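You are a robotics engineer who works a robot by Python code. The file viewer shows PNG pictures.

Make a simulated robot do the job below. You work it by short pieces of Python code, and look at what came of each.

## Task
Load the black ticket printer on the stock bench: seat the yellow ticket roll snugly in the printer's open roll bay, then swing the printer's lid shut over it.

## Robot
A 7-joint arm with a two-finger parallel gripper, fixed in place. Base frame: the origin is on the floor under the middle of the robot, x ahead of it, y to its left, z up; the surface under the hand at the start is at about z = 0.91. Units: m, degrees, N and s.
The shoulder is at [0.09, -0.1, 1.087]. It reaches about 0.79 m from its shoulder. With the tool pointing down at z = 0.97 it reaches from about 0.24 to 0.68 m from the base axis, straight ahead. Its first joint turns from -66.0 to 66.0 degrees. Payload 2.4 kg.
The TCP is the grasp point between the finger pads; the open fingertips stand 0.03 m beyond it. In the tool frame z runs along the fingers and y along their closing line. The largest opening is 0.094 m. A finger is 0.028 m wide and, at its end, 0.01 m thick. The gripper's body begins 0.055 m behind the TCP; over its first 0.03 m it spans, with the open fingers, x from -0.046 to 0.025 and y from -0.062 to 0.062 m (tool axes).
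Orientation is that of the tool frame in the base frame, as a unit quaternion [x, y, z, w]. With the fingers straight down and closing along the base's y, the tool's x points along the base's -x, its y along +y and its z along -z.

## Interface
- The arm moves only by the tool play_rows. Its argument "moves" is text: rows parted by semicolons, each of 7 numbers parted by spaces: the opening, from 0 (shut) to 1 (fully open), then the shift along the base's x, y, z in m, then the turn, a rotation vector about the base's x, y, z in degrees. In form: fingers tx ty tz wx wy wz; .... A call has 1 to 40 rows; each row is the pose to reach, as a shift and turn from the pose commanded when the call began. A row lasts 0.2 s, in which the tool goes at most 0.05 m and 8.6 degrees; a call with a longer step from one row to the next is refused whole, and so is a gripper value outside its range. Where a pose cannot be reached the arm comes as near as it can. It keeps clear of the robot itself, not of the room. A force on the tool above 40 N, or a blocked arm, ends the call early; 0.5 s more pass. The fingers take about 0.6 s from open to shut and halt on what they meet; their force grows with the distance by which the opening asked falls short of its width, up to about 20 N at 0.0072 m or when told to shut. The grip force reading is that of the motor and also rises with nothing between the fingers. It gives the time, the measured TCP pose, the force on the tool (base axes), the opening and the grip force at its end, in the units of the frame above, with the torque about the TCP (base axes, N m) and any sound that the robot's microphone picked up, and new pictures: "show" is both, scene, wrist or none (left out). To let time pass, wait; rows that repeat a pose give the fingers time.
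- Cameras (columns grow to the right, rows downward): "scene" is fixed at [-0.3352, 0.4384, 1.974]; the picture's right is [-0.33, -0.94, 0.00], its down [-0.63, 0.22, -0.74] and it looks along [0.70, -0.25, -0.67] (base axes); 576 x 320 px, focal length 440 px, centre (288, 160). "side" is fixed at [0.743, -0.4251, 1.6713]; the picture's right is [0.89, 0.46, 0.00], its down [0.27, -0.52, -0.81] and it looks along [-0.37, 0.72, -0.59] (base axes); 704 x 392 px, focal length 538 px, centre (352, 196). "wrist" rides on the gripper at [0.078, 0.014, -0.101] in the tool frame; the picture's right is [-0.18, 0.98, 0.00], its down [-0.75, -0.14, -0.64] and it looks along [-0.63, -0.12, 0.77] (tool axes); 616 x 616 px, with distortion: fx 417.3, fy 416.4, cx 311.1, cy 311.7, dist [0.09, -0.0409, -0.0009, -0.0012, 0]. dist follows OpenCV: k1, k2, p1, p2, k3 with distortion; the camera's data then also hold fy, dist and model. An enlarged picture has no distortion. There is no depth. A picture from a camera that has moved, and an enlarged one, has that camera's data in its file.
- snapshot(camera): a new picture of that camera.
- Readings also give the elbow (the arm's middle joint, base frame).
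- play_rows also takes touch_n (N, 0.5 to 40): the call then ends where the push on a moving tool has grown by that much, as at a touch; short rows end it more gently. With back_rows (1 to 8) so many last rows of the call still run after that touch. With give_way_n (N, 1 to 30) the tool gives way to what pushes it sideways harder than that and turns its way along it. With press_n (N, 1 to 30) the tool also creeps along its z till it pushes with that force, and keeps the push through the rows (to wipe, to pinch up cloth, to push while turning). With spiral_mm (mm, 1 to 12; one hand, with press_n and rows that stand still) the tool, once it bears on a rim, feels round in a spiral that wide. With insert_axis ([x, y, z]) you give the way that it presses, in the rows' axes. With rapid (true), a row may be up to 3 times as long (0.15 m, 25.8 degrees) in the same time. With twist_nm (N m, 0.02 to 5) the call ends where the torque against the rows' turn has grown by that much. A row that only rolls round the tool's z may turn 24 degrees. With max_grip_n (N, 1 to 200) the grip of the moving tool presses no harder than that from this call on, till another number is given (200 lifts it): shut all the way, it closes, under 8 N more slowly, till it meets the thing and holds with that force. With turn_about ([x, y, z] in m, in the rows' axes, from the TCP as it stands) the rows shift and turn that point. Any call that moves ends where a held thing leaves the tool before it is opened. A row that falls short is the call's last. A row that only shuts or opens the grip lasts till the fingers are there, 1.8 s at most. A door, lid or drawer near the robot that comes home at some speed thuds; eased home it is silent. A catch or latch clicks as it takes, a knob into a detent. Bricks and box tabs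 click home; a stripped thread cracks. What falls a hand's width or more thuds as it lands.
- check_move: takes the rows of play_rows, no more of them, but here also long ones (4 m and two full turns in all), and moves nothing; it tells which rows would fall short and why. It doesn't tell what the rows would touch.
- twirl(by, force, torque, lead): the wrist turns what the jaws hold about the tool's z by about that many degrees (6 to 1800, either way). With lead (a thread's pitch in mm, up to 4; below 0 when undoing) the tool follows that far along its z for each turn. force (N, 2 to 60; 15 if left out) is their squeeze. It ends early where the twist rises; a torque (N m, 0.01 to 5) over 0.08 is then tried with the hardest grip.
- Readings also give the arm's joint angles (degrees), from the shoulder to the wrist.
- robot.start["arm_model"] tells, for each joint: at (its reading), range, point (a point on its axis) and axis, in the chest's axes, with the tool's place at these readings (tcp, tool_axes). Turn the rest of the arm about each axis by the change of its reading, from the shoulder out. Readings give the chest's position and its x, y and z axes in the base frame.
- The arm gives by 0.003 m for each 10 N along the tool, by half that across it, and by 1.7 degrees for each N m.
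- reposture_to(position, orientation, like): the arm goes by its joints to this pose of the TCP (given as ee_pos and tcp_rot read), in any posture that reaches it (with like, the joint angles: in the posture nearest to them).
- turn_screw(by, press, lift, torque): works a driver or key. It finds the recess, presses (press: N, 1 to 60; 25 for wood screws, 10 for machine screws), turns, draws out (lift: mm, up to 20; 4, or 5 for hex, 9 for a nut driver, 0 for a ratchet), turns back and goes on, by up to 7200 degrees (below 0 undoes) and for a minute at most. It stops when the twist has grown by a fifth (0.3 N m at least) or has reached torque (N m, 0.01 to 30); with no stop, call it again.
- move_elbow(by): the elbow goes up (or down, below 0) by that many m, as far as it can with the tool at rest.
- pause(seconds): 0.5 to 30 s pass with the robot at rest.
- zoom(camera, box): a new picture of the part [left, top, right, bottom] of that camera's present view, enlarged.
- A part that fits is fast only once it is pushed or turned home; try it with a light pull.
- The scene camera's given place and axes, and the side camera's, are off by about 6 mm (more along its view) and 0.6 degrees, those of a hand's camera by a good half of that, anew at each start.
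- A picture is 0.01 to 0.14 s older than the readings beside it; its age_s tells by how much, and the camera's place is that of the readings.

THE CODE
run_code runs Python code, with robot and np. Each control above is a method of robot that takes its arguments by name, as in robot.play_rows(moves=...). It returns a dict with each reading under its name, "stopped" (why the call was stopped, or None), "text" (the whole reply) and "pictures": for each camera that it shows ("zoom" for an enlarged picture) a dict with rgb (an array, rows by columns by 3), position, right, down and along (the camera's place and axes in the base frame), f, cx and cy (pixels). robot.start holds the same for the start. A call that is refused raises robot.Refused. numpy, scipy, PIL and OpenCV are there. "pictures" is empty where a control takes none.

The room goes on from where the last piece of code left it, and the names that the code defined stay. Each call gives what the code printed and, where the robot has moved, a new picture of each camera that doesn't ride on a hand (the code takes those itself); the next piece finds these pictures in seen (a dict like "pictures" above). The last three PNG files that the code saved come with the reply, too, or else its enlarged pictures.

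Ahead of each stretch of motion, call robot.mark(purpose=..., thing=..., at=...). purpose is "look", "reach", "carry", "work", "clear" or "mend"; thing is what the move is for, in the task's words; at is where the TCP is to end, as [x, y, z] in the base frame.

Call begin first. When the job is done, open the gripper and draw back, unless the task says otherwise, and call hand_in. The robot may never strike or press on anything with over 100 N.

Request:
begin()

```text
The code runs in /workdir/runs/start0.
clock: 0.0
ee_pos: [0.3482, -0.0971, 1.2577]
tcp_rot: [0.0, 1.0, 0.0, 0.0]
force: [0.3, -0.7, -0.4]
torque: [0.05, 0.0, 0.03]
gripper_width: 0.094
grasp_force: 0.0
joint angles: [48.0, -48.7, -6.9, 93.5, 0.0, 93.4, 0.7]
elbow: [0.0791, -0.0999, 1.4102]
chest position: [0.0004, 0.0008, 1.1202]
chest axes: [[1.0, 0.0004, 0.0], [-0.0004, 1.0, 0.0], [0.0, 0.0, 1.0]]
at 0 s; pictures: scene, side
```

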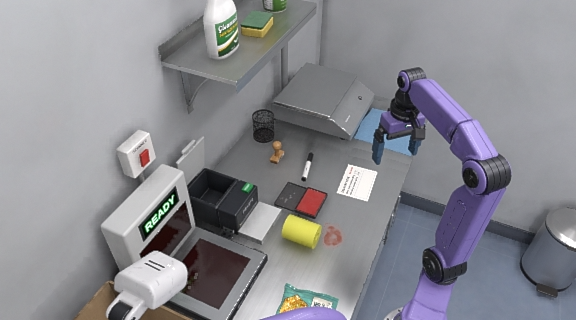

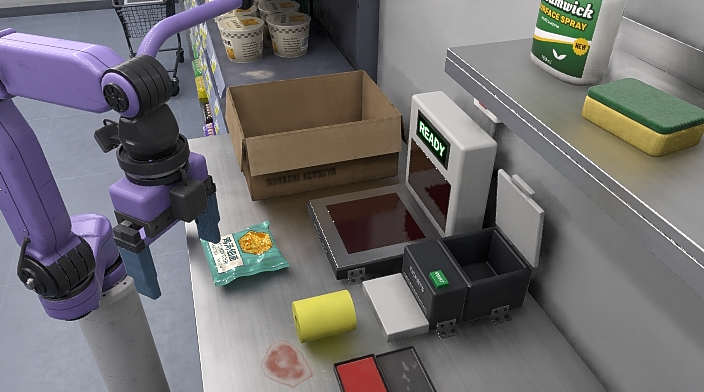

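```python
print(robot.start.keys())
print(robot.start['arm_model'])
for k,v in robot.start['pictures'].items():
    print(k,{a:b for a,b in v.items() if a!='rgb'})
from PIL import Image
z1=robot.zoom(camera='side',box=[380,150,580,350])
z2=robot.zoom(camera='scene',box=[160,120,300,260])
z3=robot.snapshot(camera='wrist')
print(z1['text'])
for n,z in (('a',z1),('b',z2),('c',z3)):
    for k,v in z['pictures'].items():
        print(k,v['rgb'].shape,{a:b for a,b in v.items() if a!='rgb'})
        Image.fromarray(v['rgb']).save(n+'.png')
```

```text
dict_keys(['stopped', 'text', 'clock', 'ee_pos', 'tcp_rot', 'force', 'torque', 'gripper_width', 'grasp_force', 'joint angles', 'elbow', 'chest position', 'chest axes', 'pictures', 'arm_model'])
{'at': [47.99, -48.68, -6.88, 93.46, 0.0, 93.41, 0.67], 'range': [[-64.0, 64.0], [-129.0, 129.0], [-84.0, 118.0], [2.0, 147.0], [-164.0, 164.0], [-115.0, 115.0], [-172.0, 172.0]], 'point': [[0.0, 0.0, -0.113], [0.0897, -0.0996, -0.033], [0.0897, -0.0996, 0.0], [0.0811, -0.0997, 0.2923], [0.1654, -0.0987, 0.3239], [0.3478, -0.0965, 0.3348], [0.3478, -0.0965, 0.2718]], 'axis': [[0.0, 0.0, -1.0], [0.0, 0.0, -1.0], [-0.012, 0.9999, 0.0], [-0.012, 0.9999, 0.0], [0.9981, 0.0119, 0.0597], [-0.012, 0.9999, -0.0001], [0.0002, 0.0, -1.0]], 'slides': [False, False, False, False, False, False, False], 'tcp': [0.3479, -0.0965, 0.1368], 'tool_axes': [[-1.0, -0.0003, -0.0002], [-0.0003, 1.0, 0.0], [0.0002, 0.0, -1.0]]}
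scene {'position': array([-0.3352,  0.4384,  1.974 ]), 'right': array([-0.3328, -0.943 ,  0.    ]), 'down': array([-0.6347,  0.224 , -0.7396]), 'along': array([ 0.6974, -0.2461, -0.6731]), 'f': 439.6, 'cx': 288.0, 'cy': 160.0, 'age_s': 0.111}
wrist {'position': array([ 0.2702, -0.0822,  1.3582]), 'right': array([ 0.1836,  0.983 , -0.0012]), 'down': array([ 0.7544, -0.1401,  0.6413]), 'along': array([ 0.6302, -0.1187, -0.7673]), 'f': 417.3, 'cx': 311.1, 'cy': 311.7, 'fy': 416.4, 'dist': array([ 0.09  , -0.0409, -0.0009, -0.0012,  0.    ]), 'model': 'radial', 'age_s': 0.103}
side {'position': array([ 0.743 , -0.4251,  1.6713]), 'right': array([0.8896, 0.4568, 0.    ]), 'down': array([ 0.2674, -0.5207, -0.8108]), 'along': array([-0.3704,  0.7212, -0.5854]), 'f': 538.5, 'cx': 352.0, 'cy': 196.0, 'age_s': 0.092}
1.96 times; it has an f, cx and cy of its own
zoom (392, 704, 3) {'position': array([ 0.743 , -0.4251,  1.6713]), 'right': array([0.8896, 0.4568, 0.    ]), 'down': array([ 0.2674, -0.5207, -0.8108]), 'along': array([-0.3704,  0.7212, -0.5854]), 'f': 1055.5, 'cx': 101.1, 'cy': 90.2, 'age_s': 0.092}
zoom (320, 576, 3) {'position': array([-0.3352,  0.4384,  1.974 ]), 'right': array([-0.3328, -0.943 ,  0.    ]), 'down': array([-0.6347,  0.224 , -0.7396]), 'along': array([ 0.6974, -0.2461, -0.6731]), 'f': 1004.8, 'cx': 420.6, 'cy': 91.4, 'age_s': 0.111}
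wrist (616, 616, 3) {'position': array([ 0.2702, -0.0822,  1.3582]), 'right': array([ 0.1836,  0.983 , -0.0012]), 'down': array([ 0.7544, -0.1401,  0.6413]), 'along': array([ 0.6302, -0.1187, -0.7673]), 'f': 417.3, 'cx': 311.1, 'cy': 311.7, 'fy': 416.4, 'dist': array([ 0.09  , -0.0409, -0.0009, -0.0012,  0.    ]), 'model': 'radial', 'age_s': 0.103}
at 0 s; pictures: a.png, b.png, c.png
```

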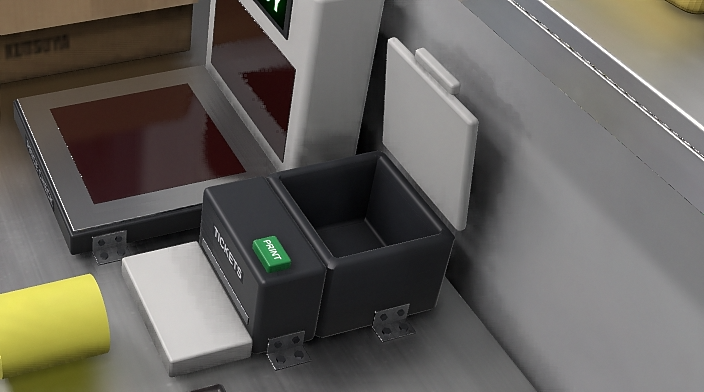

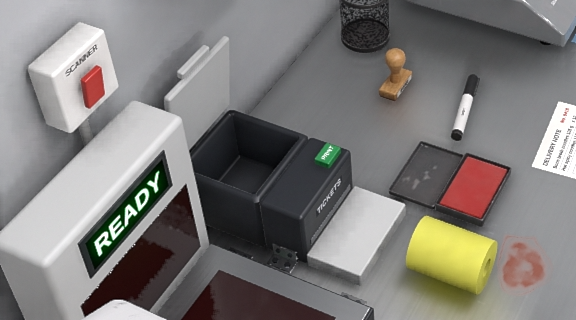

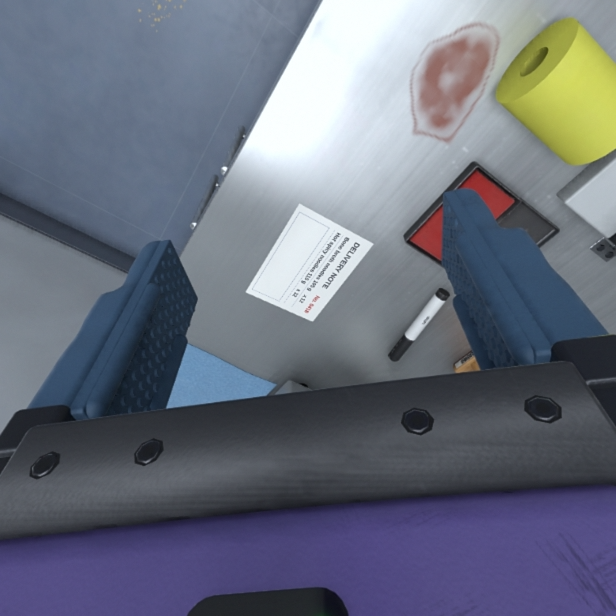

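```python
def zm(cam,box,name,scale=2):
    z=robot.zoom(camera=cam,box=box)['pictures']['zoom']
    im=Image.fromarray(z['rgb']); im=im.resize((im.width*scale,im.height*scale),Image.LANCZOS); im.save(name+'.png')
    c={k:v for k,v in z.items()}
    c['f']=z['f']*scale;c['cx']=z['cx']*scale;c['cy']=z['cy']*scale
    if 'fy' in c: c['fy']*=scale
    c['rgb']=np.array(im)
    print(name,c['rgb'].shape,c['f'],c['cx'],c['cy'])
    return c
S1=zm('side',[380,215,560,335],'s1')
C1=zm('scene',[170,155,280,240],'c1')
S2=zm('side',[450,160,590,275],'s2')
```

```text
s1 (784, 1408, 3) 3518.2 -67.0 -124.2
c1 (640, 1152, 3) 3310.0 1050.4 37.6
s2 (784, 1408, 3) 3671.2 -441.4 245.4
at 0 s; pictures: s1.png, c1.png, s2.png
```

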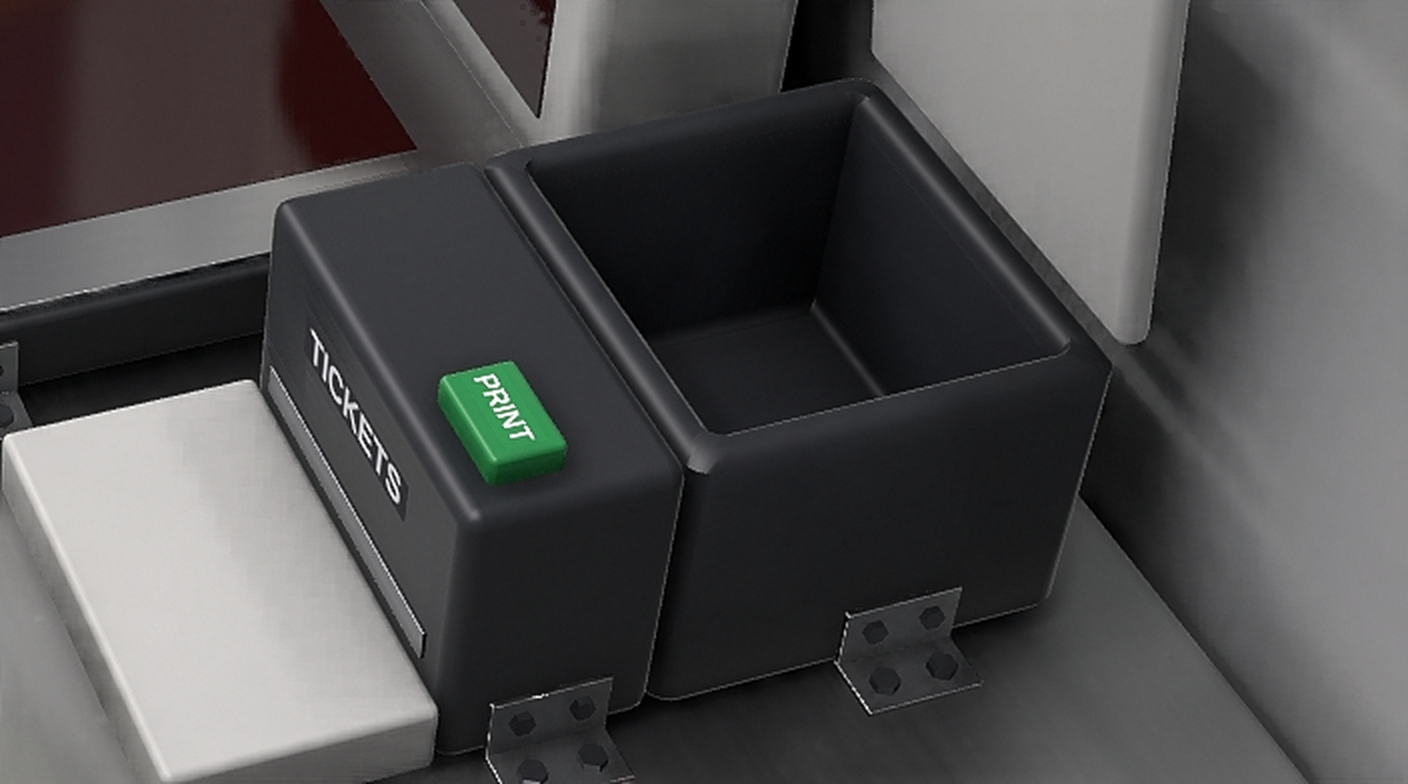

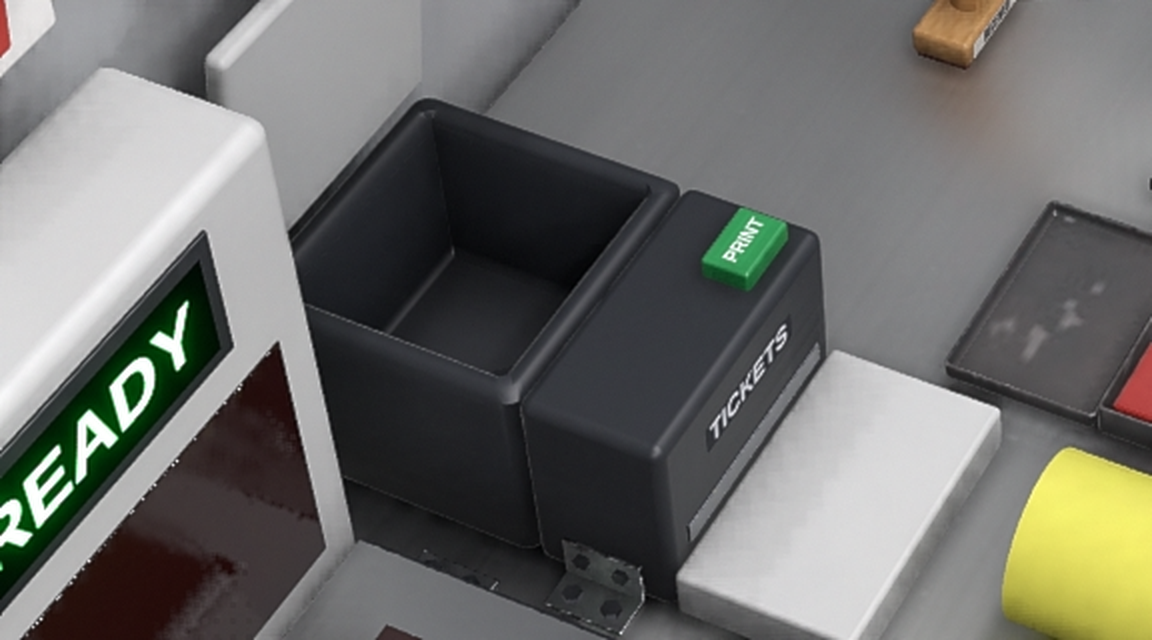

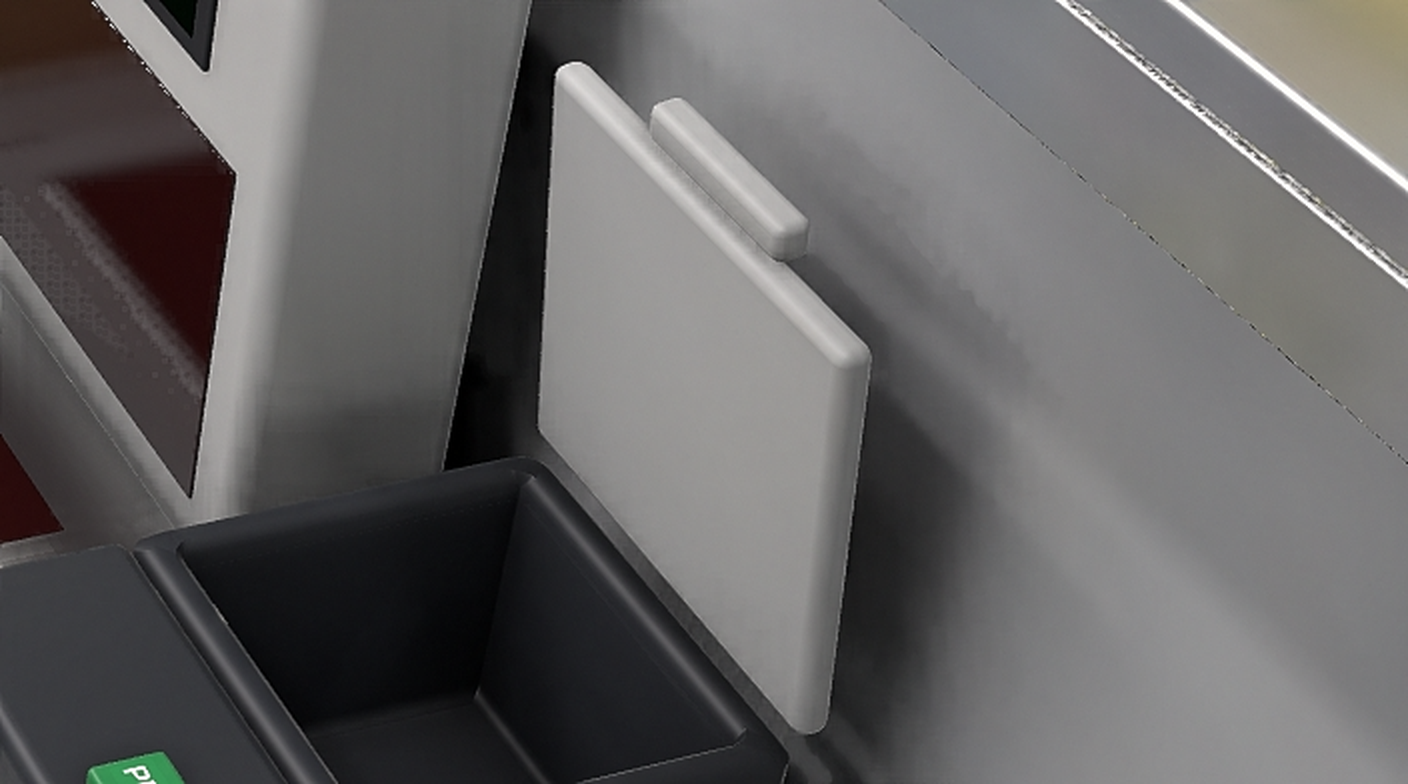

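```python
S3=zm('side',[270,280,390,350],'s3')
C3=zm('scene',[255,202,355,258],'c3')
C2=zm('scene',[150,125,260,190],'c2')
```

```text
s3 (784, 1408, 3) 6031.2 950.4 -940.8
c3 (640, 1152, 3) 5024.0 381.8 -480.0
c2 (640, 1152, 3) 4328.4 1393.2 344.6
at 0 s; pictures: s3.png, c3.png, c2.png
```

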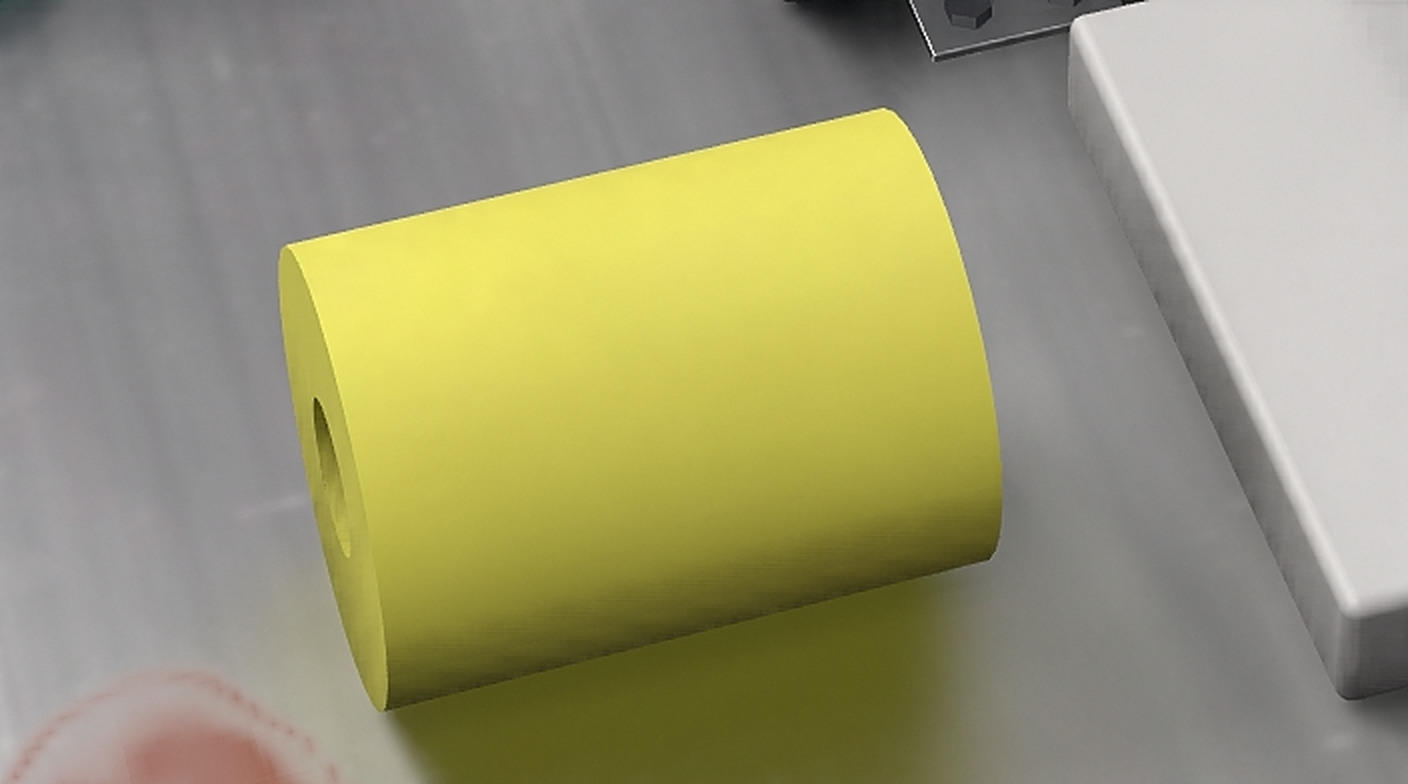

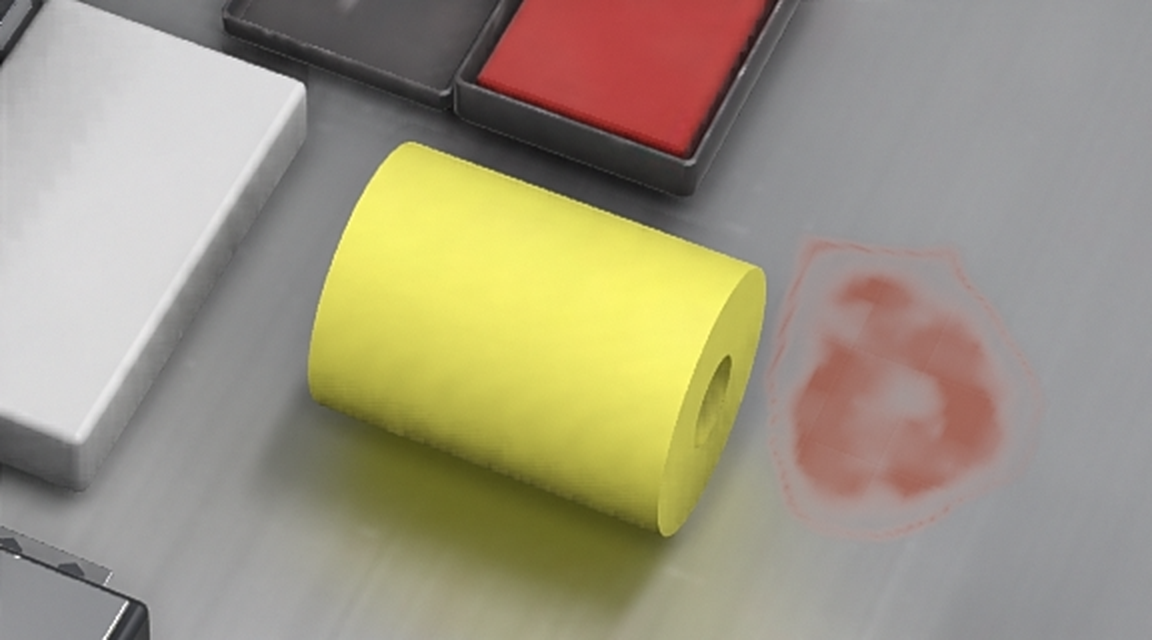

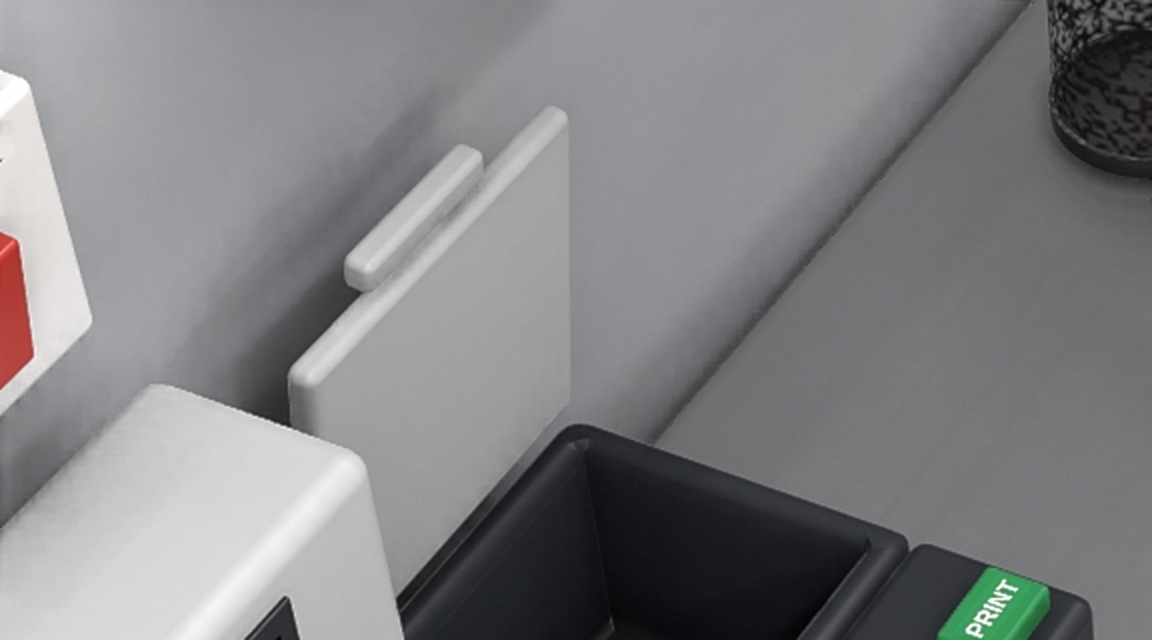

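```python
def ray(c,u,v):
    if 'dist' in c and c.get('dist') is not None and np.any(c['dist']):
        import cv2
        K=np.array([[c['f'],0,c['cx']],[0,c.get('fy',c['f']),c['cy']],[0,0,1]])
        x,y=cv2.undistortPoints(np.array([[[u,v]]],float),K,np.array(c['dist'])).ravel()
    else:
        x=(u-c['cx'])/c['f'];y=(v-c['cy'])/c.get('fy',c['f'])
    d=c['along']+x*c['right']+y*c['down'];return np.array(c['position']),d/np.linalg.norm(d)
def tri(*obs):
    A=np.zeros((3,3));b=np.zeros(3);R=[]
    for c,u,v in obs:
        o,d=ray(c,u,v);M=np.eye(3)-np.outer(d,d);A+=M;b+=M@o;R.append((o,M))
    p=np.linalg.solve(A,b);return p,[np.linalg.norm(M@(p-o)) for o,M in R]
def onz(c,u,v,z):
    o,d=ray(c,u,v);return o+d*(z-o[2])/d[2]
def proj(c,P):
    P=np.atleast_2d(P)-c['position'];z=P@c['along'];x=P@c['right']/z;y=P@c['down']/z
    if 'dist' in c and np.any(c['dist']):
        k1,k2,p1,p2,k3=c['dist'];r=x*x+y*y;s=1+k1*r+k2*r*r
        x,y=x*s+2*p1*x*y+p2*(r+2*x*x),y*s+p1*(r+2*y*y)+2*p2*x*y
    return np.c_[c['cx']+c['f']*x,c['cy']+c.get('fy',c['f'])*y]
np.set_printoptions(precision=4,suppress=True)
pts={'bayFL':[(S1,527,163),(C1,508,378)],'bayBR':[(S1,1070,350),(C1,433,112)],'bayFR':[(S1,712,437),(C1,650,187)],
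'btnFL':[(S1,440,378),(C1,748,277)],'btnBL':[(S1,511,362),(C1,704,262)],'btnBR':[(S1,567,442),(C1,745,209)],'btnFR':[(S1,495,463),(C1,787,224)],
'bodyFL':[(S1,283,207),(C1,657,452)],'bodyFR':[(S1,470,517),(C1,815,236)],
'trayFL':[(S3,1078,22),(C3,78,440)],'trayFR':[(S3,1352,607),(C3,303,87)],'hole':[(S3,333,478),(C3,713,402)],
'lidL':[(S2,570,68),(C2,303,377)],'lidR':[(S2,853,356),(C2,556,113)],'tabL':[(S2,667,105),(C2,362,270)],'tabR':[(S2,790,229),(C2,468,151)]}
P={}
for k,o in pts.items():
    P[k],e=tri(*o);print(k,P[k],np.array(e))
W0=z3['pictures']['wrist']
print(proj(W0,P['hole']),proj(W0,P['trayFR']))
Wz=zm('wrist',[470,0,616,270],'wz',2)
```

```text
bayFL [0.5437 0.3477 1.0098] [0.0045 0.0045]
bayBR [0.7014 0.3443 1.0081] [0.0057 0.0057]
bayFR [0.6255 0.2682 1.0088] [0.0071 0.0071]
btnFL [0.5558 0.2459 1.0178] [0.0061 0.0061]
btnBL [0.5702 0.2604 1.0174] [0.0058 0.0058]
btnBR [0.5933 0.2375 1.0181] [0.0053 0.0053]
btnFR [0.5794 0.2231 1.0174] [0.006 0.006]
bodyFL [0.4883 0.3012 1.0078] [0.006 0.006]
bodyFR [0.578  0.2119 1.0076] [0.0065 0.0065]
trayFL [0.4294 0.245  0.9386] [0.0061 0.0061]
trayFR [0.5225 0.1523 0.9382] [0.0067 0.0067]
hole [0.3773 0.0919 0.9525] [0.0065 0.0065]
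lidL [0.6109 0.4276 1.1418] [0.0047 0.0047]
lidR [0.7035 0.3366 1.1409] [0.0055 0.0055]
tabL [0.6398 0.405  1.1518] [0.0042 0.0042]
tabR [0.6804 0.3659 1.152 ] [0.0057 0.0057]
[[542.3803  65.2623]] [[573.8884 205.6621]]
wz (1232, 1232, 3) 1981.8 -204.4 1422.8
at 0 s; pictures: wz.png
```

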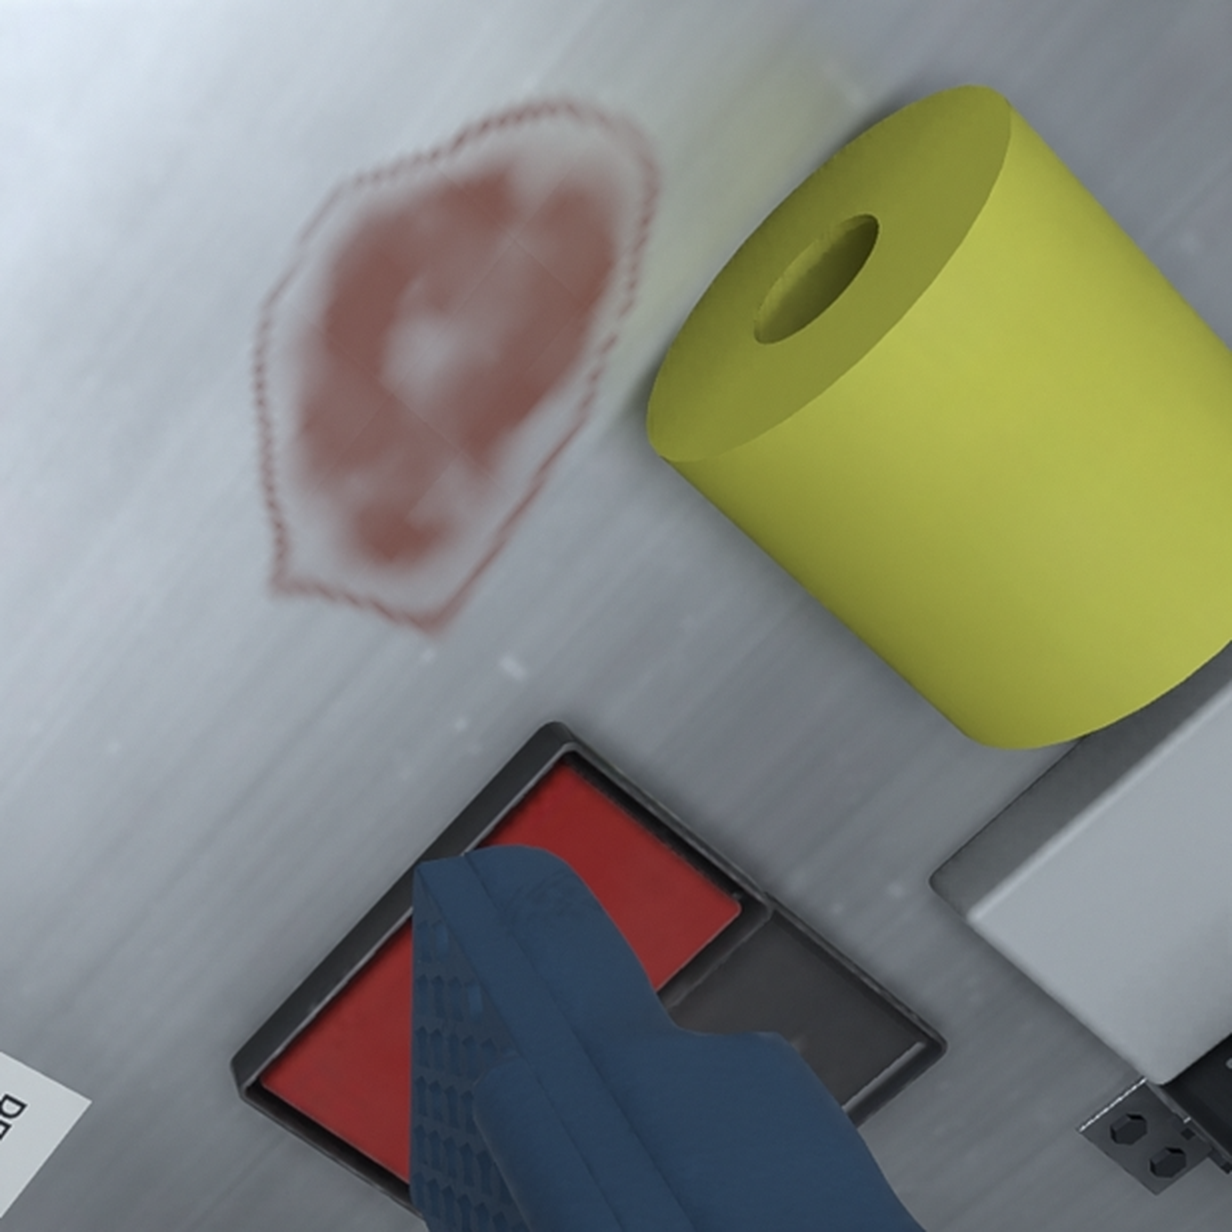

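```python
C4=zm('scene',[270,145,400,222],'c4')
C5=zm('scene',[350,110,450,170],'c5')
S5=zm('side',[80,190,260,305],'s5')
```

```text
c4 (640, 1152, 3) 3653.8 185.4 124.6
c5 (640, 1152, 3) 4689.0 -618.6 533.4
s5 (784, 1408, 3) 3671.2 1944.8 41.0
at 0 s; pictures: c4.png, c5.png, s5.png
```

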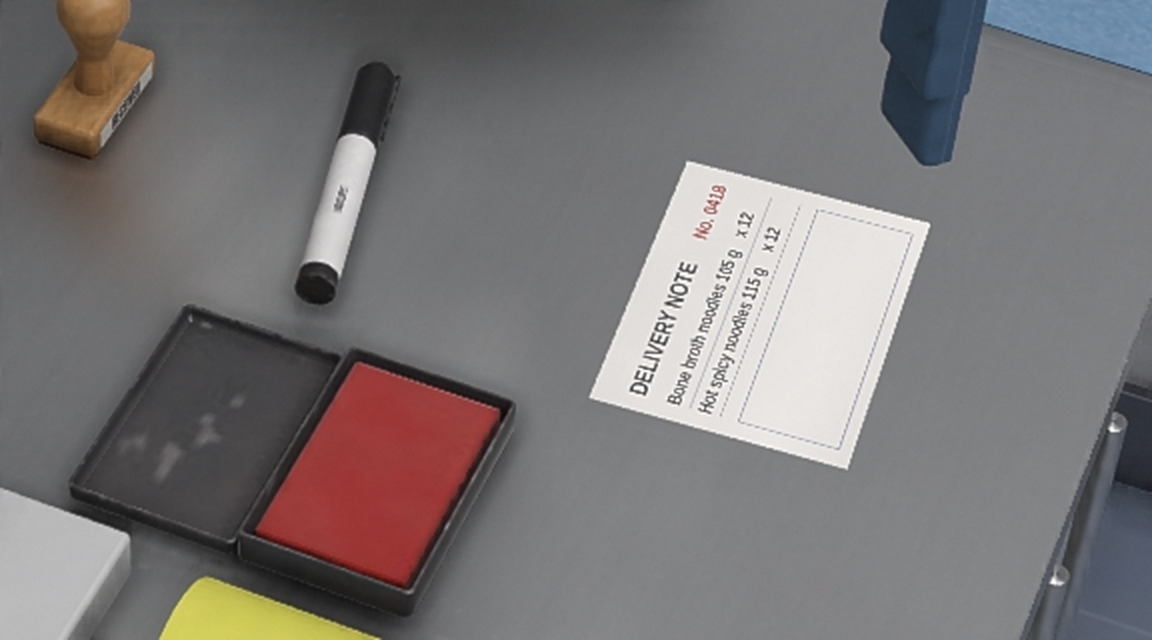

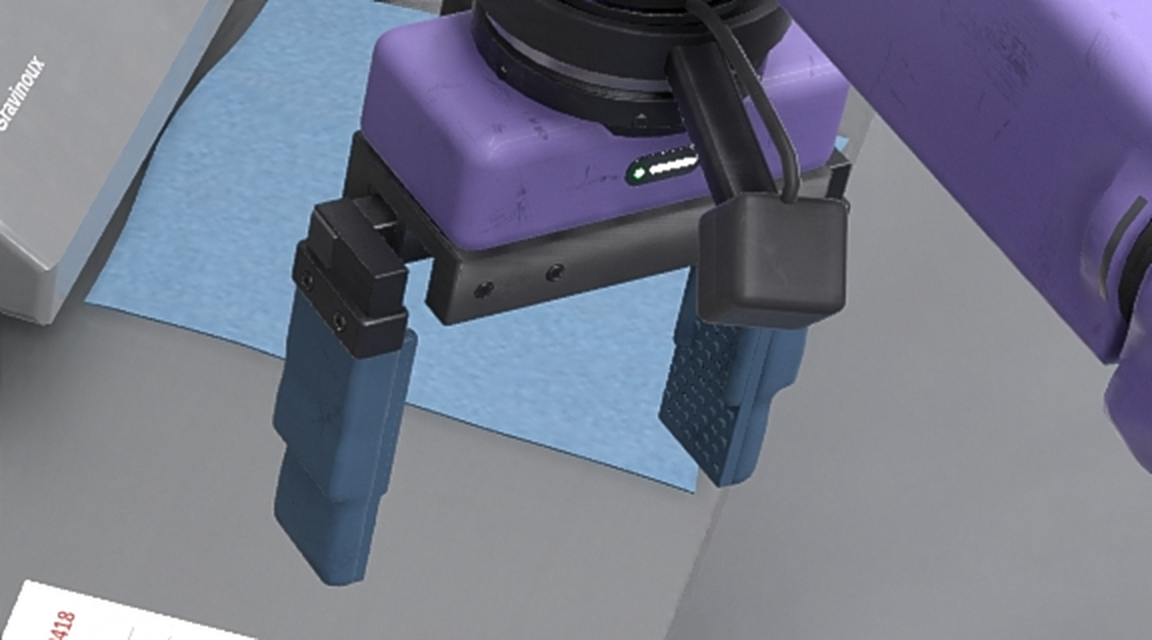

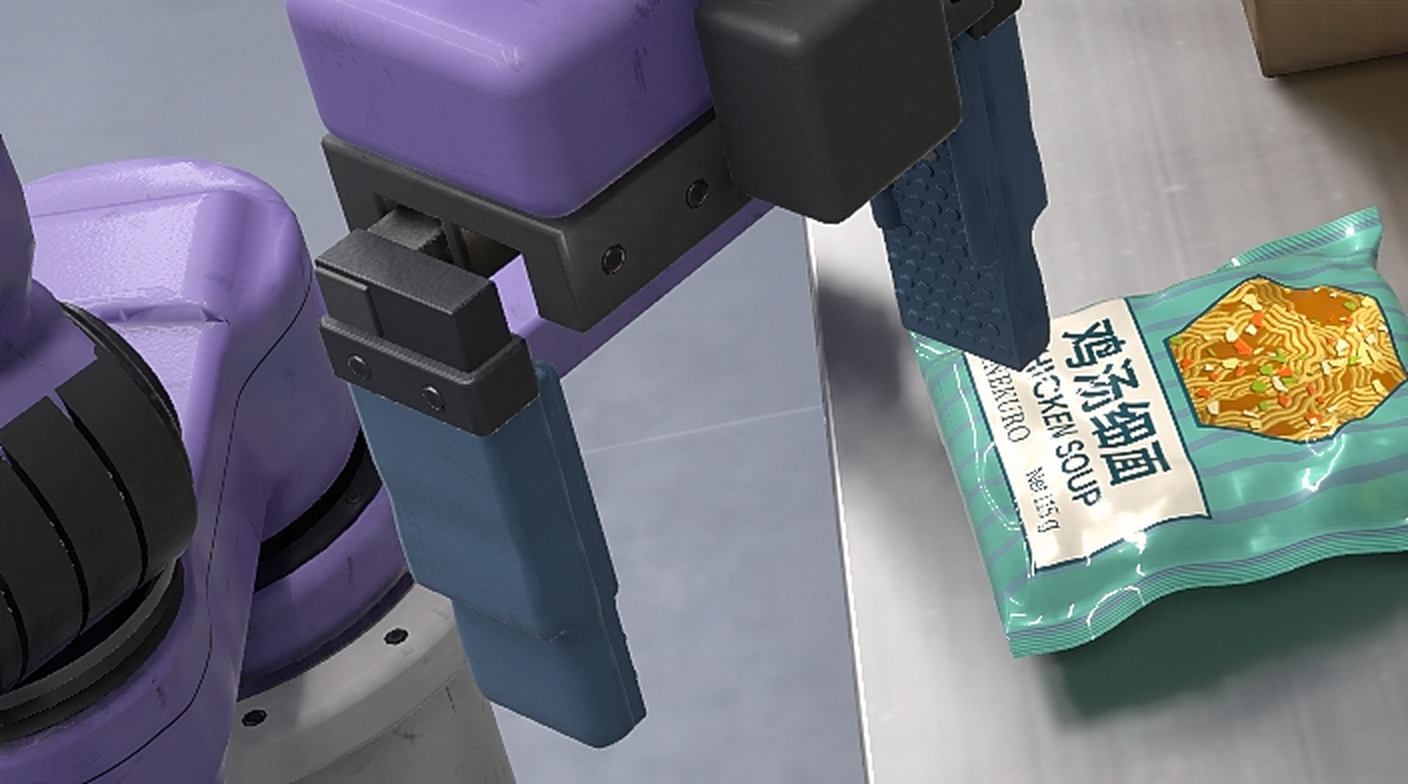

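```python
S4=zm('side',[250,285,450,392],'s4')
Wz2=zm('wrist',[230,150,480,400],'wz2',2)
Wz3=zm('wrist',[20,200,260,440],'wz3',2)
```

```text
s4 (784, 1408, 3) 3791.0 718.0 -595.8
wz2 (1232, 1232, 3) 2073.8 402.0 793.8
wz3 (1232, 1232, 3) 2155.2 1472.8 573.2
at 0 s; pictures: s4.png, wz2.png, wz3.png
```

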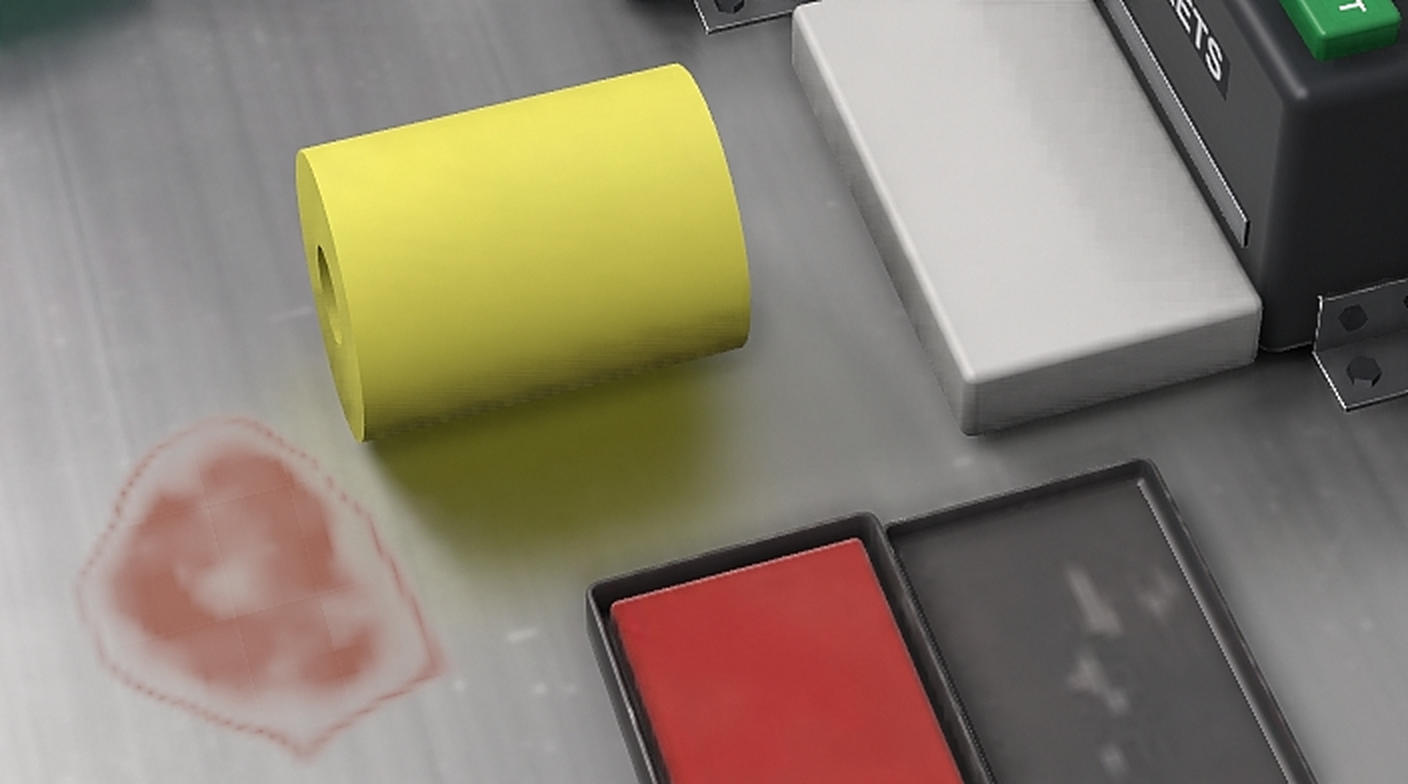

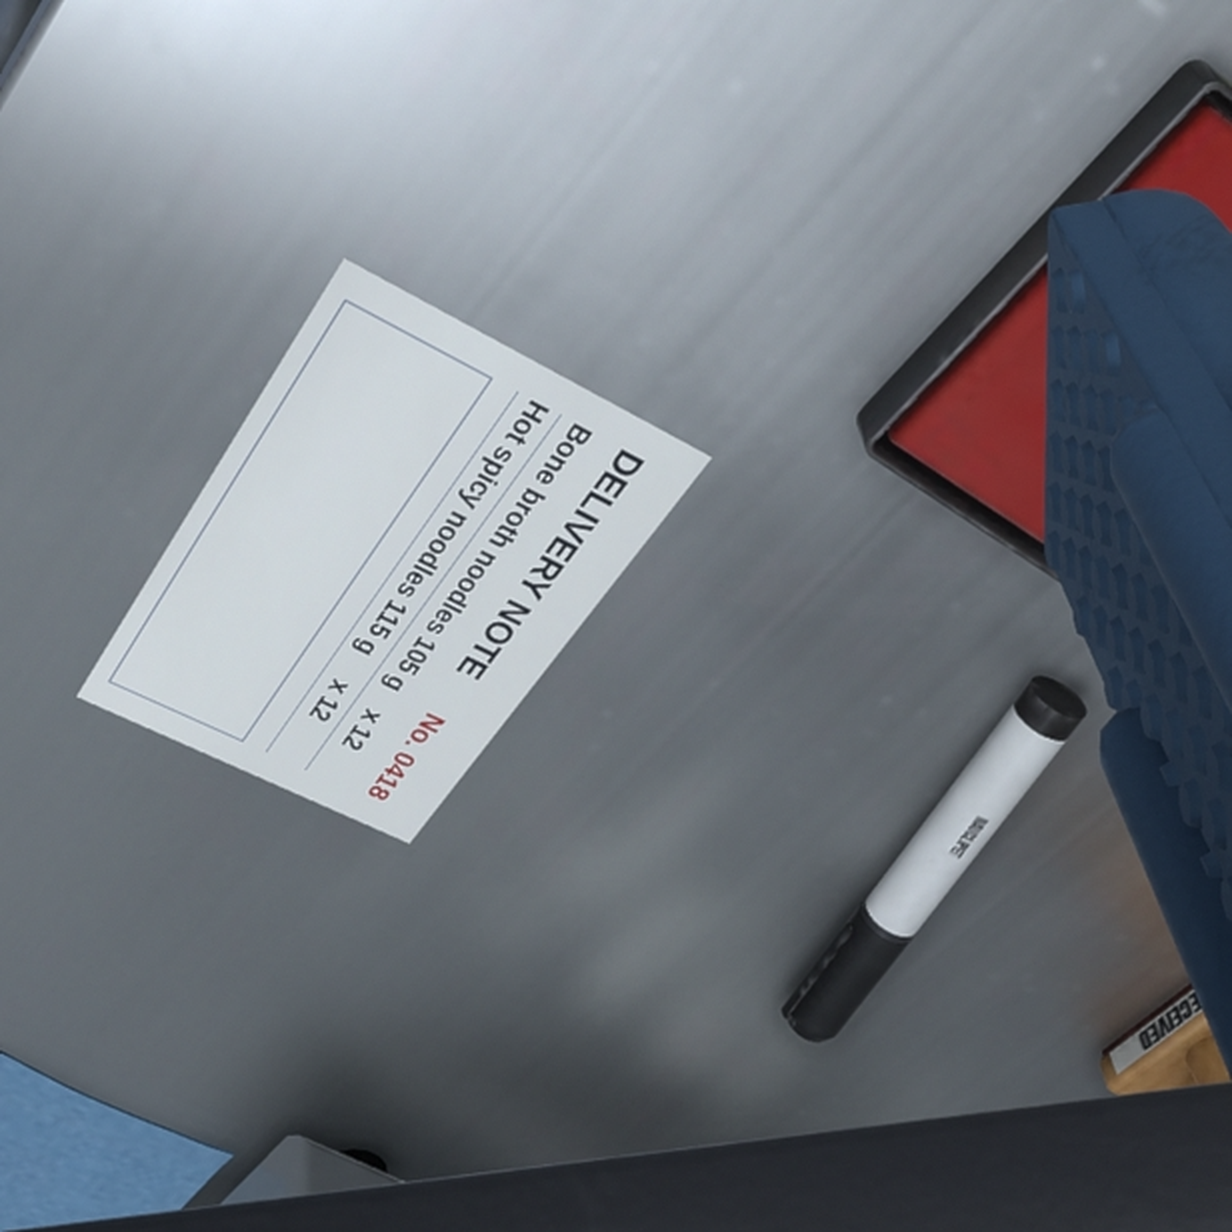

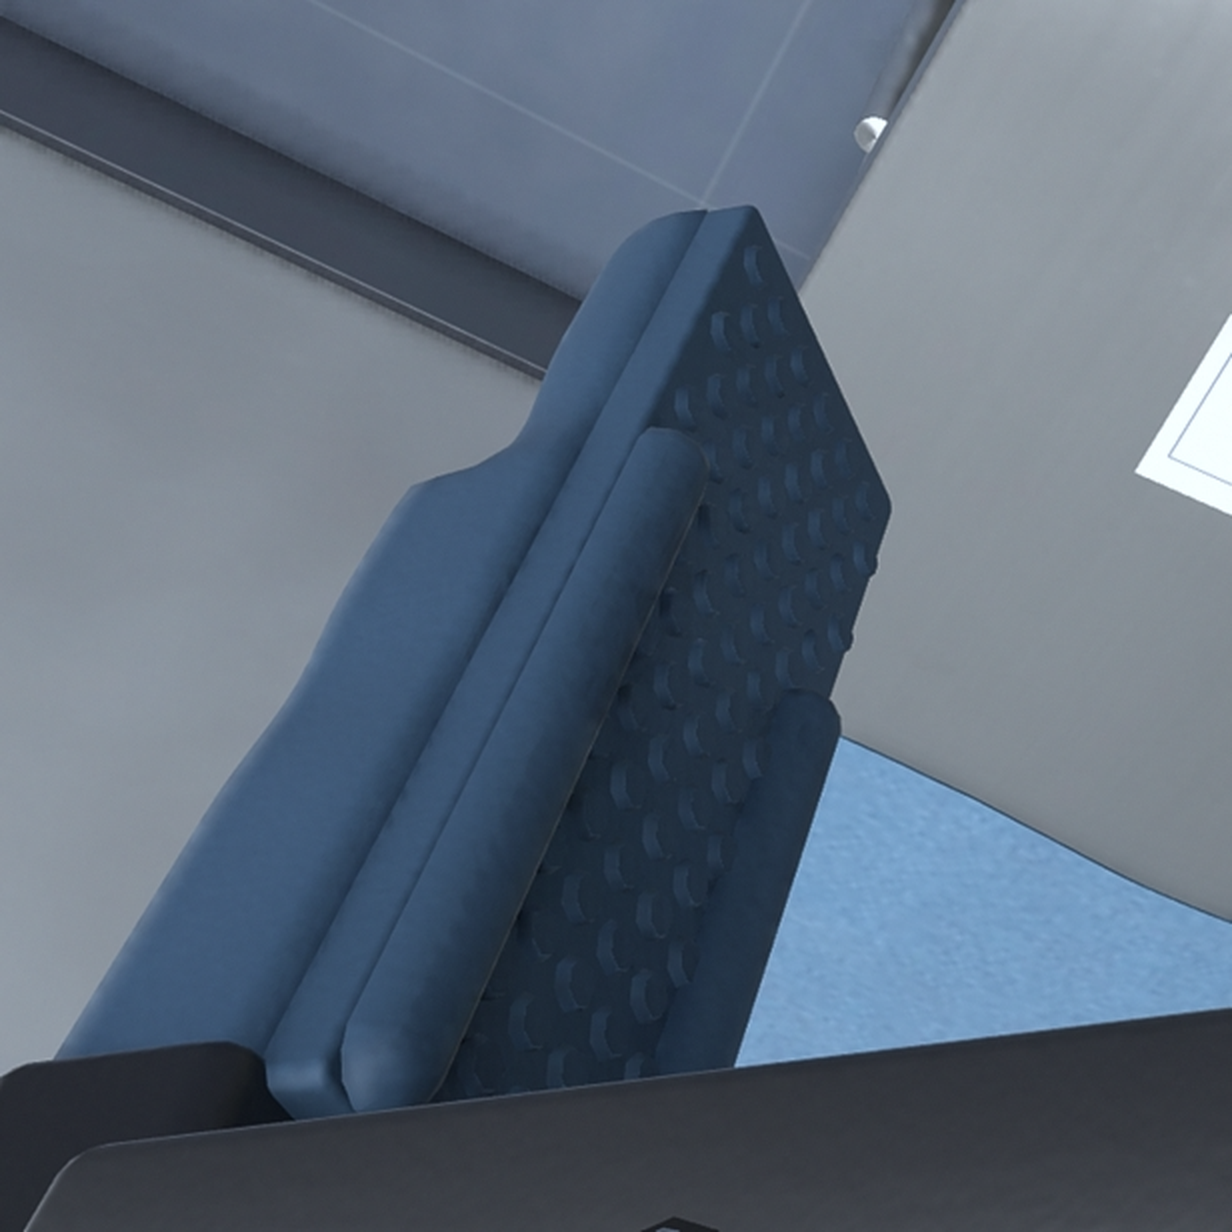

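```python
from scipy.spatial.transform import Rotation as Ro
from scipy.optimize import least_squares
for c in (S1,S2,S3,S4,S5): c['id']='side'
for c in (C1,C2,C3,C4,C5): c['id']='scene'
for c in (Wz,Wz2,Wz3,W0): c['id']='wrist'
ids=['scene','side','wrist']
def corr(c,x):
    i=ids.index(c['id']);t=x[6*i:6*i+3];r=x[6*i+3:6*i+6]
    M=np.c_[c['right'],c['down'],c['along']];M2=M@Ro.from_rotvec(r).as_matrix()
    d=dict(c);d['position']=c['position']+M@t;d['right'],d['down'],d['along']=M2.T;return d
pts['hole'].append((Wz,816,279));pts['trayFR'].append((Wz,973,915))
pts.update({'inkFL':[(S4,612,604),(C3,688,155),(Wz,566,765)],'inkBL':[(S4,860,538),(C3,476,78),(Wz,742,909)],'inkFR':[(C4,502,408),(Wz,260,1083)],
'n1':[(C4,590,398),(Wz2,712,458)],'n2':[(C4,688,161),(Wz2,410,844)],'n3':[(C4,930,223),(Wz2,77,696)],'n4':[(C4,848,469),(Wz2,345,258)],
'st1':[(S4,441,672),(C3,808,242),(Wz,440,630)],'st2':[(S4,307,756),(C3,953,252),(Wz,275,585)],'brk':[(S4,1346,408),(Wz,1078,1128)],
'trayBR':[(S4,1256,301),(C1,836,352),(Wz,1158,1082)]})
for k in ('bayFL','bayBR','bayFR'): pass
p0=np.array(robot.start['ee_pos']);R0=Ro.from_quat(robot.start['tcp_rot'])
def tp(x,y,z): return p0+R0.apply([x,y,z])
ctrl=[(Wz3,753,206,tp(.014,-.047,.03)),(Wz3,892,508,tp(-.014,-.047,.03)),(Wz2,1050,208,tp(.014,.047,.03)),(Wz2,1045,555,tp(-.014,.047,.03)),
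(C5,659,415,tp(-.014,-.047,.03)),(C5,720,487,tp(.014,-.047,.03)),(C5,362,581,tp(.014,.047,.03)),
(S5,905,328,tp(.014,.047,.03)),(S5,1022,371,tp(-.014,.047,.03)),(S5,647,714,tp(-.014,-.047,.03))]
for c,u,v,p in ctrl: print(c['id'],(proj(c,p)[0]-[u,v])/c['f']*np.linalg.norm(p-c['position'])*1000)
flat=['n1','n2','n3','n4','st1','st2']
soft={'bayFL':.002,'bayBR':.002,'bayFR':.002,'bodyFL':.0015,'bodyFR':.0015,'lidL':.0012,'lidR':.0012,'tabL':.0012,'tabR':.0012}
def BA():
    keys=list(pts);x0=np.r_[np.zeros(18),0.91,np.concatenate([tri(*pts[k])[0] for k in keys])]
    def err(c,u,v,p,x):
        c2=corr(c,x);return (proj(c2,p)[0]-[u,v])/c['f']*((p-c2['position'])@c2['along'])
    def f(x):
        r=[]
        for i,s in enumerate((1,1,.55)):
            r+=list(x[6*i:6*i+3]/(np.array([.004,.004,.007])*s));r+=list(x[6*i+3:6*i+6]/np.radians(.4*s))
        r.append((x[18]-.91)/.006)
        for j,k in enumerate(keys):
            p=x[19+3*j:22+3*j]
            for c,u,v in pts[k]: r+=list(err(c,u,v,p,x)/soft.get(k,.0006))
            if k in flat: r.append((p[2]-x[18])/.0004)
        for c,u,v,p in ctrl: r+=list(err(c,u,v,p,x)/.0012)
        return np.array(r)
    s=least_squares(f,x0,x_scale=.001,loss='soft_l1')
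    return s.x,{k:s.x[19+3*j:22+3*j] for j,k in enumerate(keys)},s
X,P,s=BA()
A_=np.array([1,1,0])/2**.5;B_=np.array([1,-1,0])/2**.5;Z_=np.array([0,0,1.])
def ab(p): return np.array([p@A_,p@B_,p[2]])
def xyz(a,b,z): return a*A_+b*B_+z*Z_
print(s.cost,X[:18].reshape(3,6),X[18])
for k in P: print(k,P[k],ab(P[k]))
```

```text
wrist [ 0.4556 -1.6584]
wrist [ 0.8168 -0.6284]
wrist [ 0.8286 -1.4197]
wrist [ 0.8019 -1.0705]
scene [9.0935 7.7162]
scene [9.297 7.946]
scene [10.295   6.7691]
side [0.6971 1.8906]
side [1.2934 2.3291]
side [3.122  0.9844]
12.995763715140898 [[ 0.0006  0.0001  0.0016 -0.0064  0.0077  0.0003]
 [-0.0012  0.0006  0.008  -0.0027  0.0011 -0.0016]
 [ 0.0001 -0.0008 -0.0013  0.0001  0.0031 -0.0008]] 0.9120106957520916
bayFL [0.5399 0.3424 1.0052] [0.6238 0.1396 1.0052]
bayBR [0.6964 0.3381 1.0042] [0.7315 0.2533 1.0042]
bayFR [0.6208 0.2628 1.0046] [0.6248 0.2531 1.0046]
btnFL [0.5516 0.241  1.0133] [0.5605 0.2196 1.0133]
btnBL [0.566  0.2554 1.013 ] [0.5808 0.2196 1.013 ]
btnBR [0.5887 0.2325 1.0139] [0.5806 0.2519 1.0139]
btnFR [0.575  0.2183 1.0131] [0.5609 0.2522 1.0131]
bodyFL [0.4847 0.2964 1.003 ] [0.5523 0.1331 1.003 ]
bodyFR [0.5735 0.2071 1.0033] [0.552  0.2591 1.0033]
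trayFL [0.4255 0.2409 0.9335] [0.4712 0.1306 0.9335]
trayFR [0.5177 0.1483 0.9336] [0.471  0.2612 0.9336]
hole [0.3731 0.0886 0.9473] [0.3265 0.2011 0.9473]
lidL [0.6072 0.4213 1.1371] [0.7272 0.1315 1.1371]
lidR [0.6987 0.33   1.1368] [0.7274 0.2607 1.1368]
tabL [0.6358 0.3985 1.1473] [0.7314 0.1679 1.1473]
tabR [0.6759 0.3594 1.1477] [0.732  0.2238 1.1477]
inkFL [0.4681 0.0563 0.9248] [0.3708 0.2912 0.9248]
inkBL [0.5117 0.0997 0.9247] [0.4323 0.2913 0.9247]
inkFR [ 0.5377 -0.0132  0.9256] [0.3709 0.3895 0.9256]
n1 [ 0.5432 -0.0541  0.912 ] [0.3458 0.4224 0.912 ]
n2 [ 0.6545 -0.1502  0.912 ] [0.3566 0.5691 0.912 ]
n3 [ 0.5863 -0.2291  0.912 ] [0.2526 0.5766 0.912 ]
n4 [ 0.4749 -0.133   0.912 ] [0.2418 0.4298 0.912 ]
st1 [0.4379 0.0314 0.9119] [0.3318 0.2875 0.9119]
st2 [ 0.4218 -0.0035  0.9121] [0.2958 0.3007 0.9121]
brk [0.5981 0.1988 0.912 ] [0.5635 0.2824 0.912 ]
trayBR [0.5715 0.2016 0.9339] [0.5466 0.2615 0.9339]
at 0 s; pictures: none, as the robot has not moved
```

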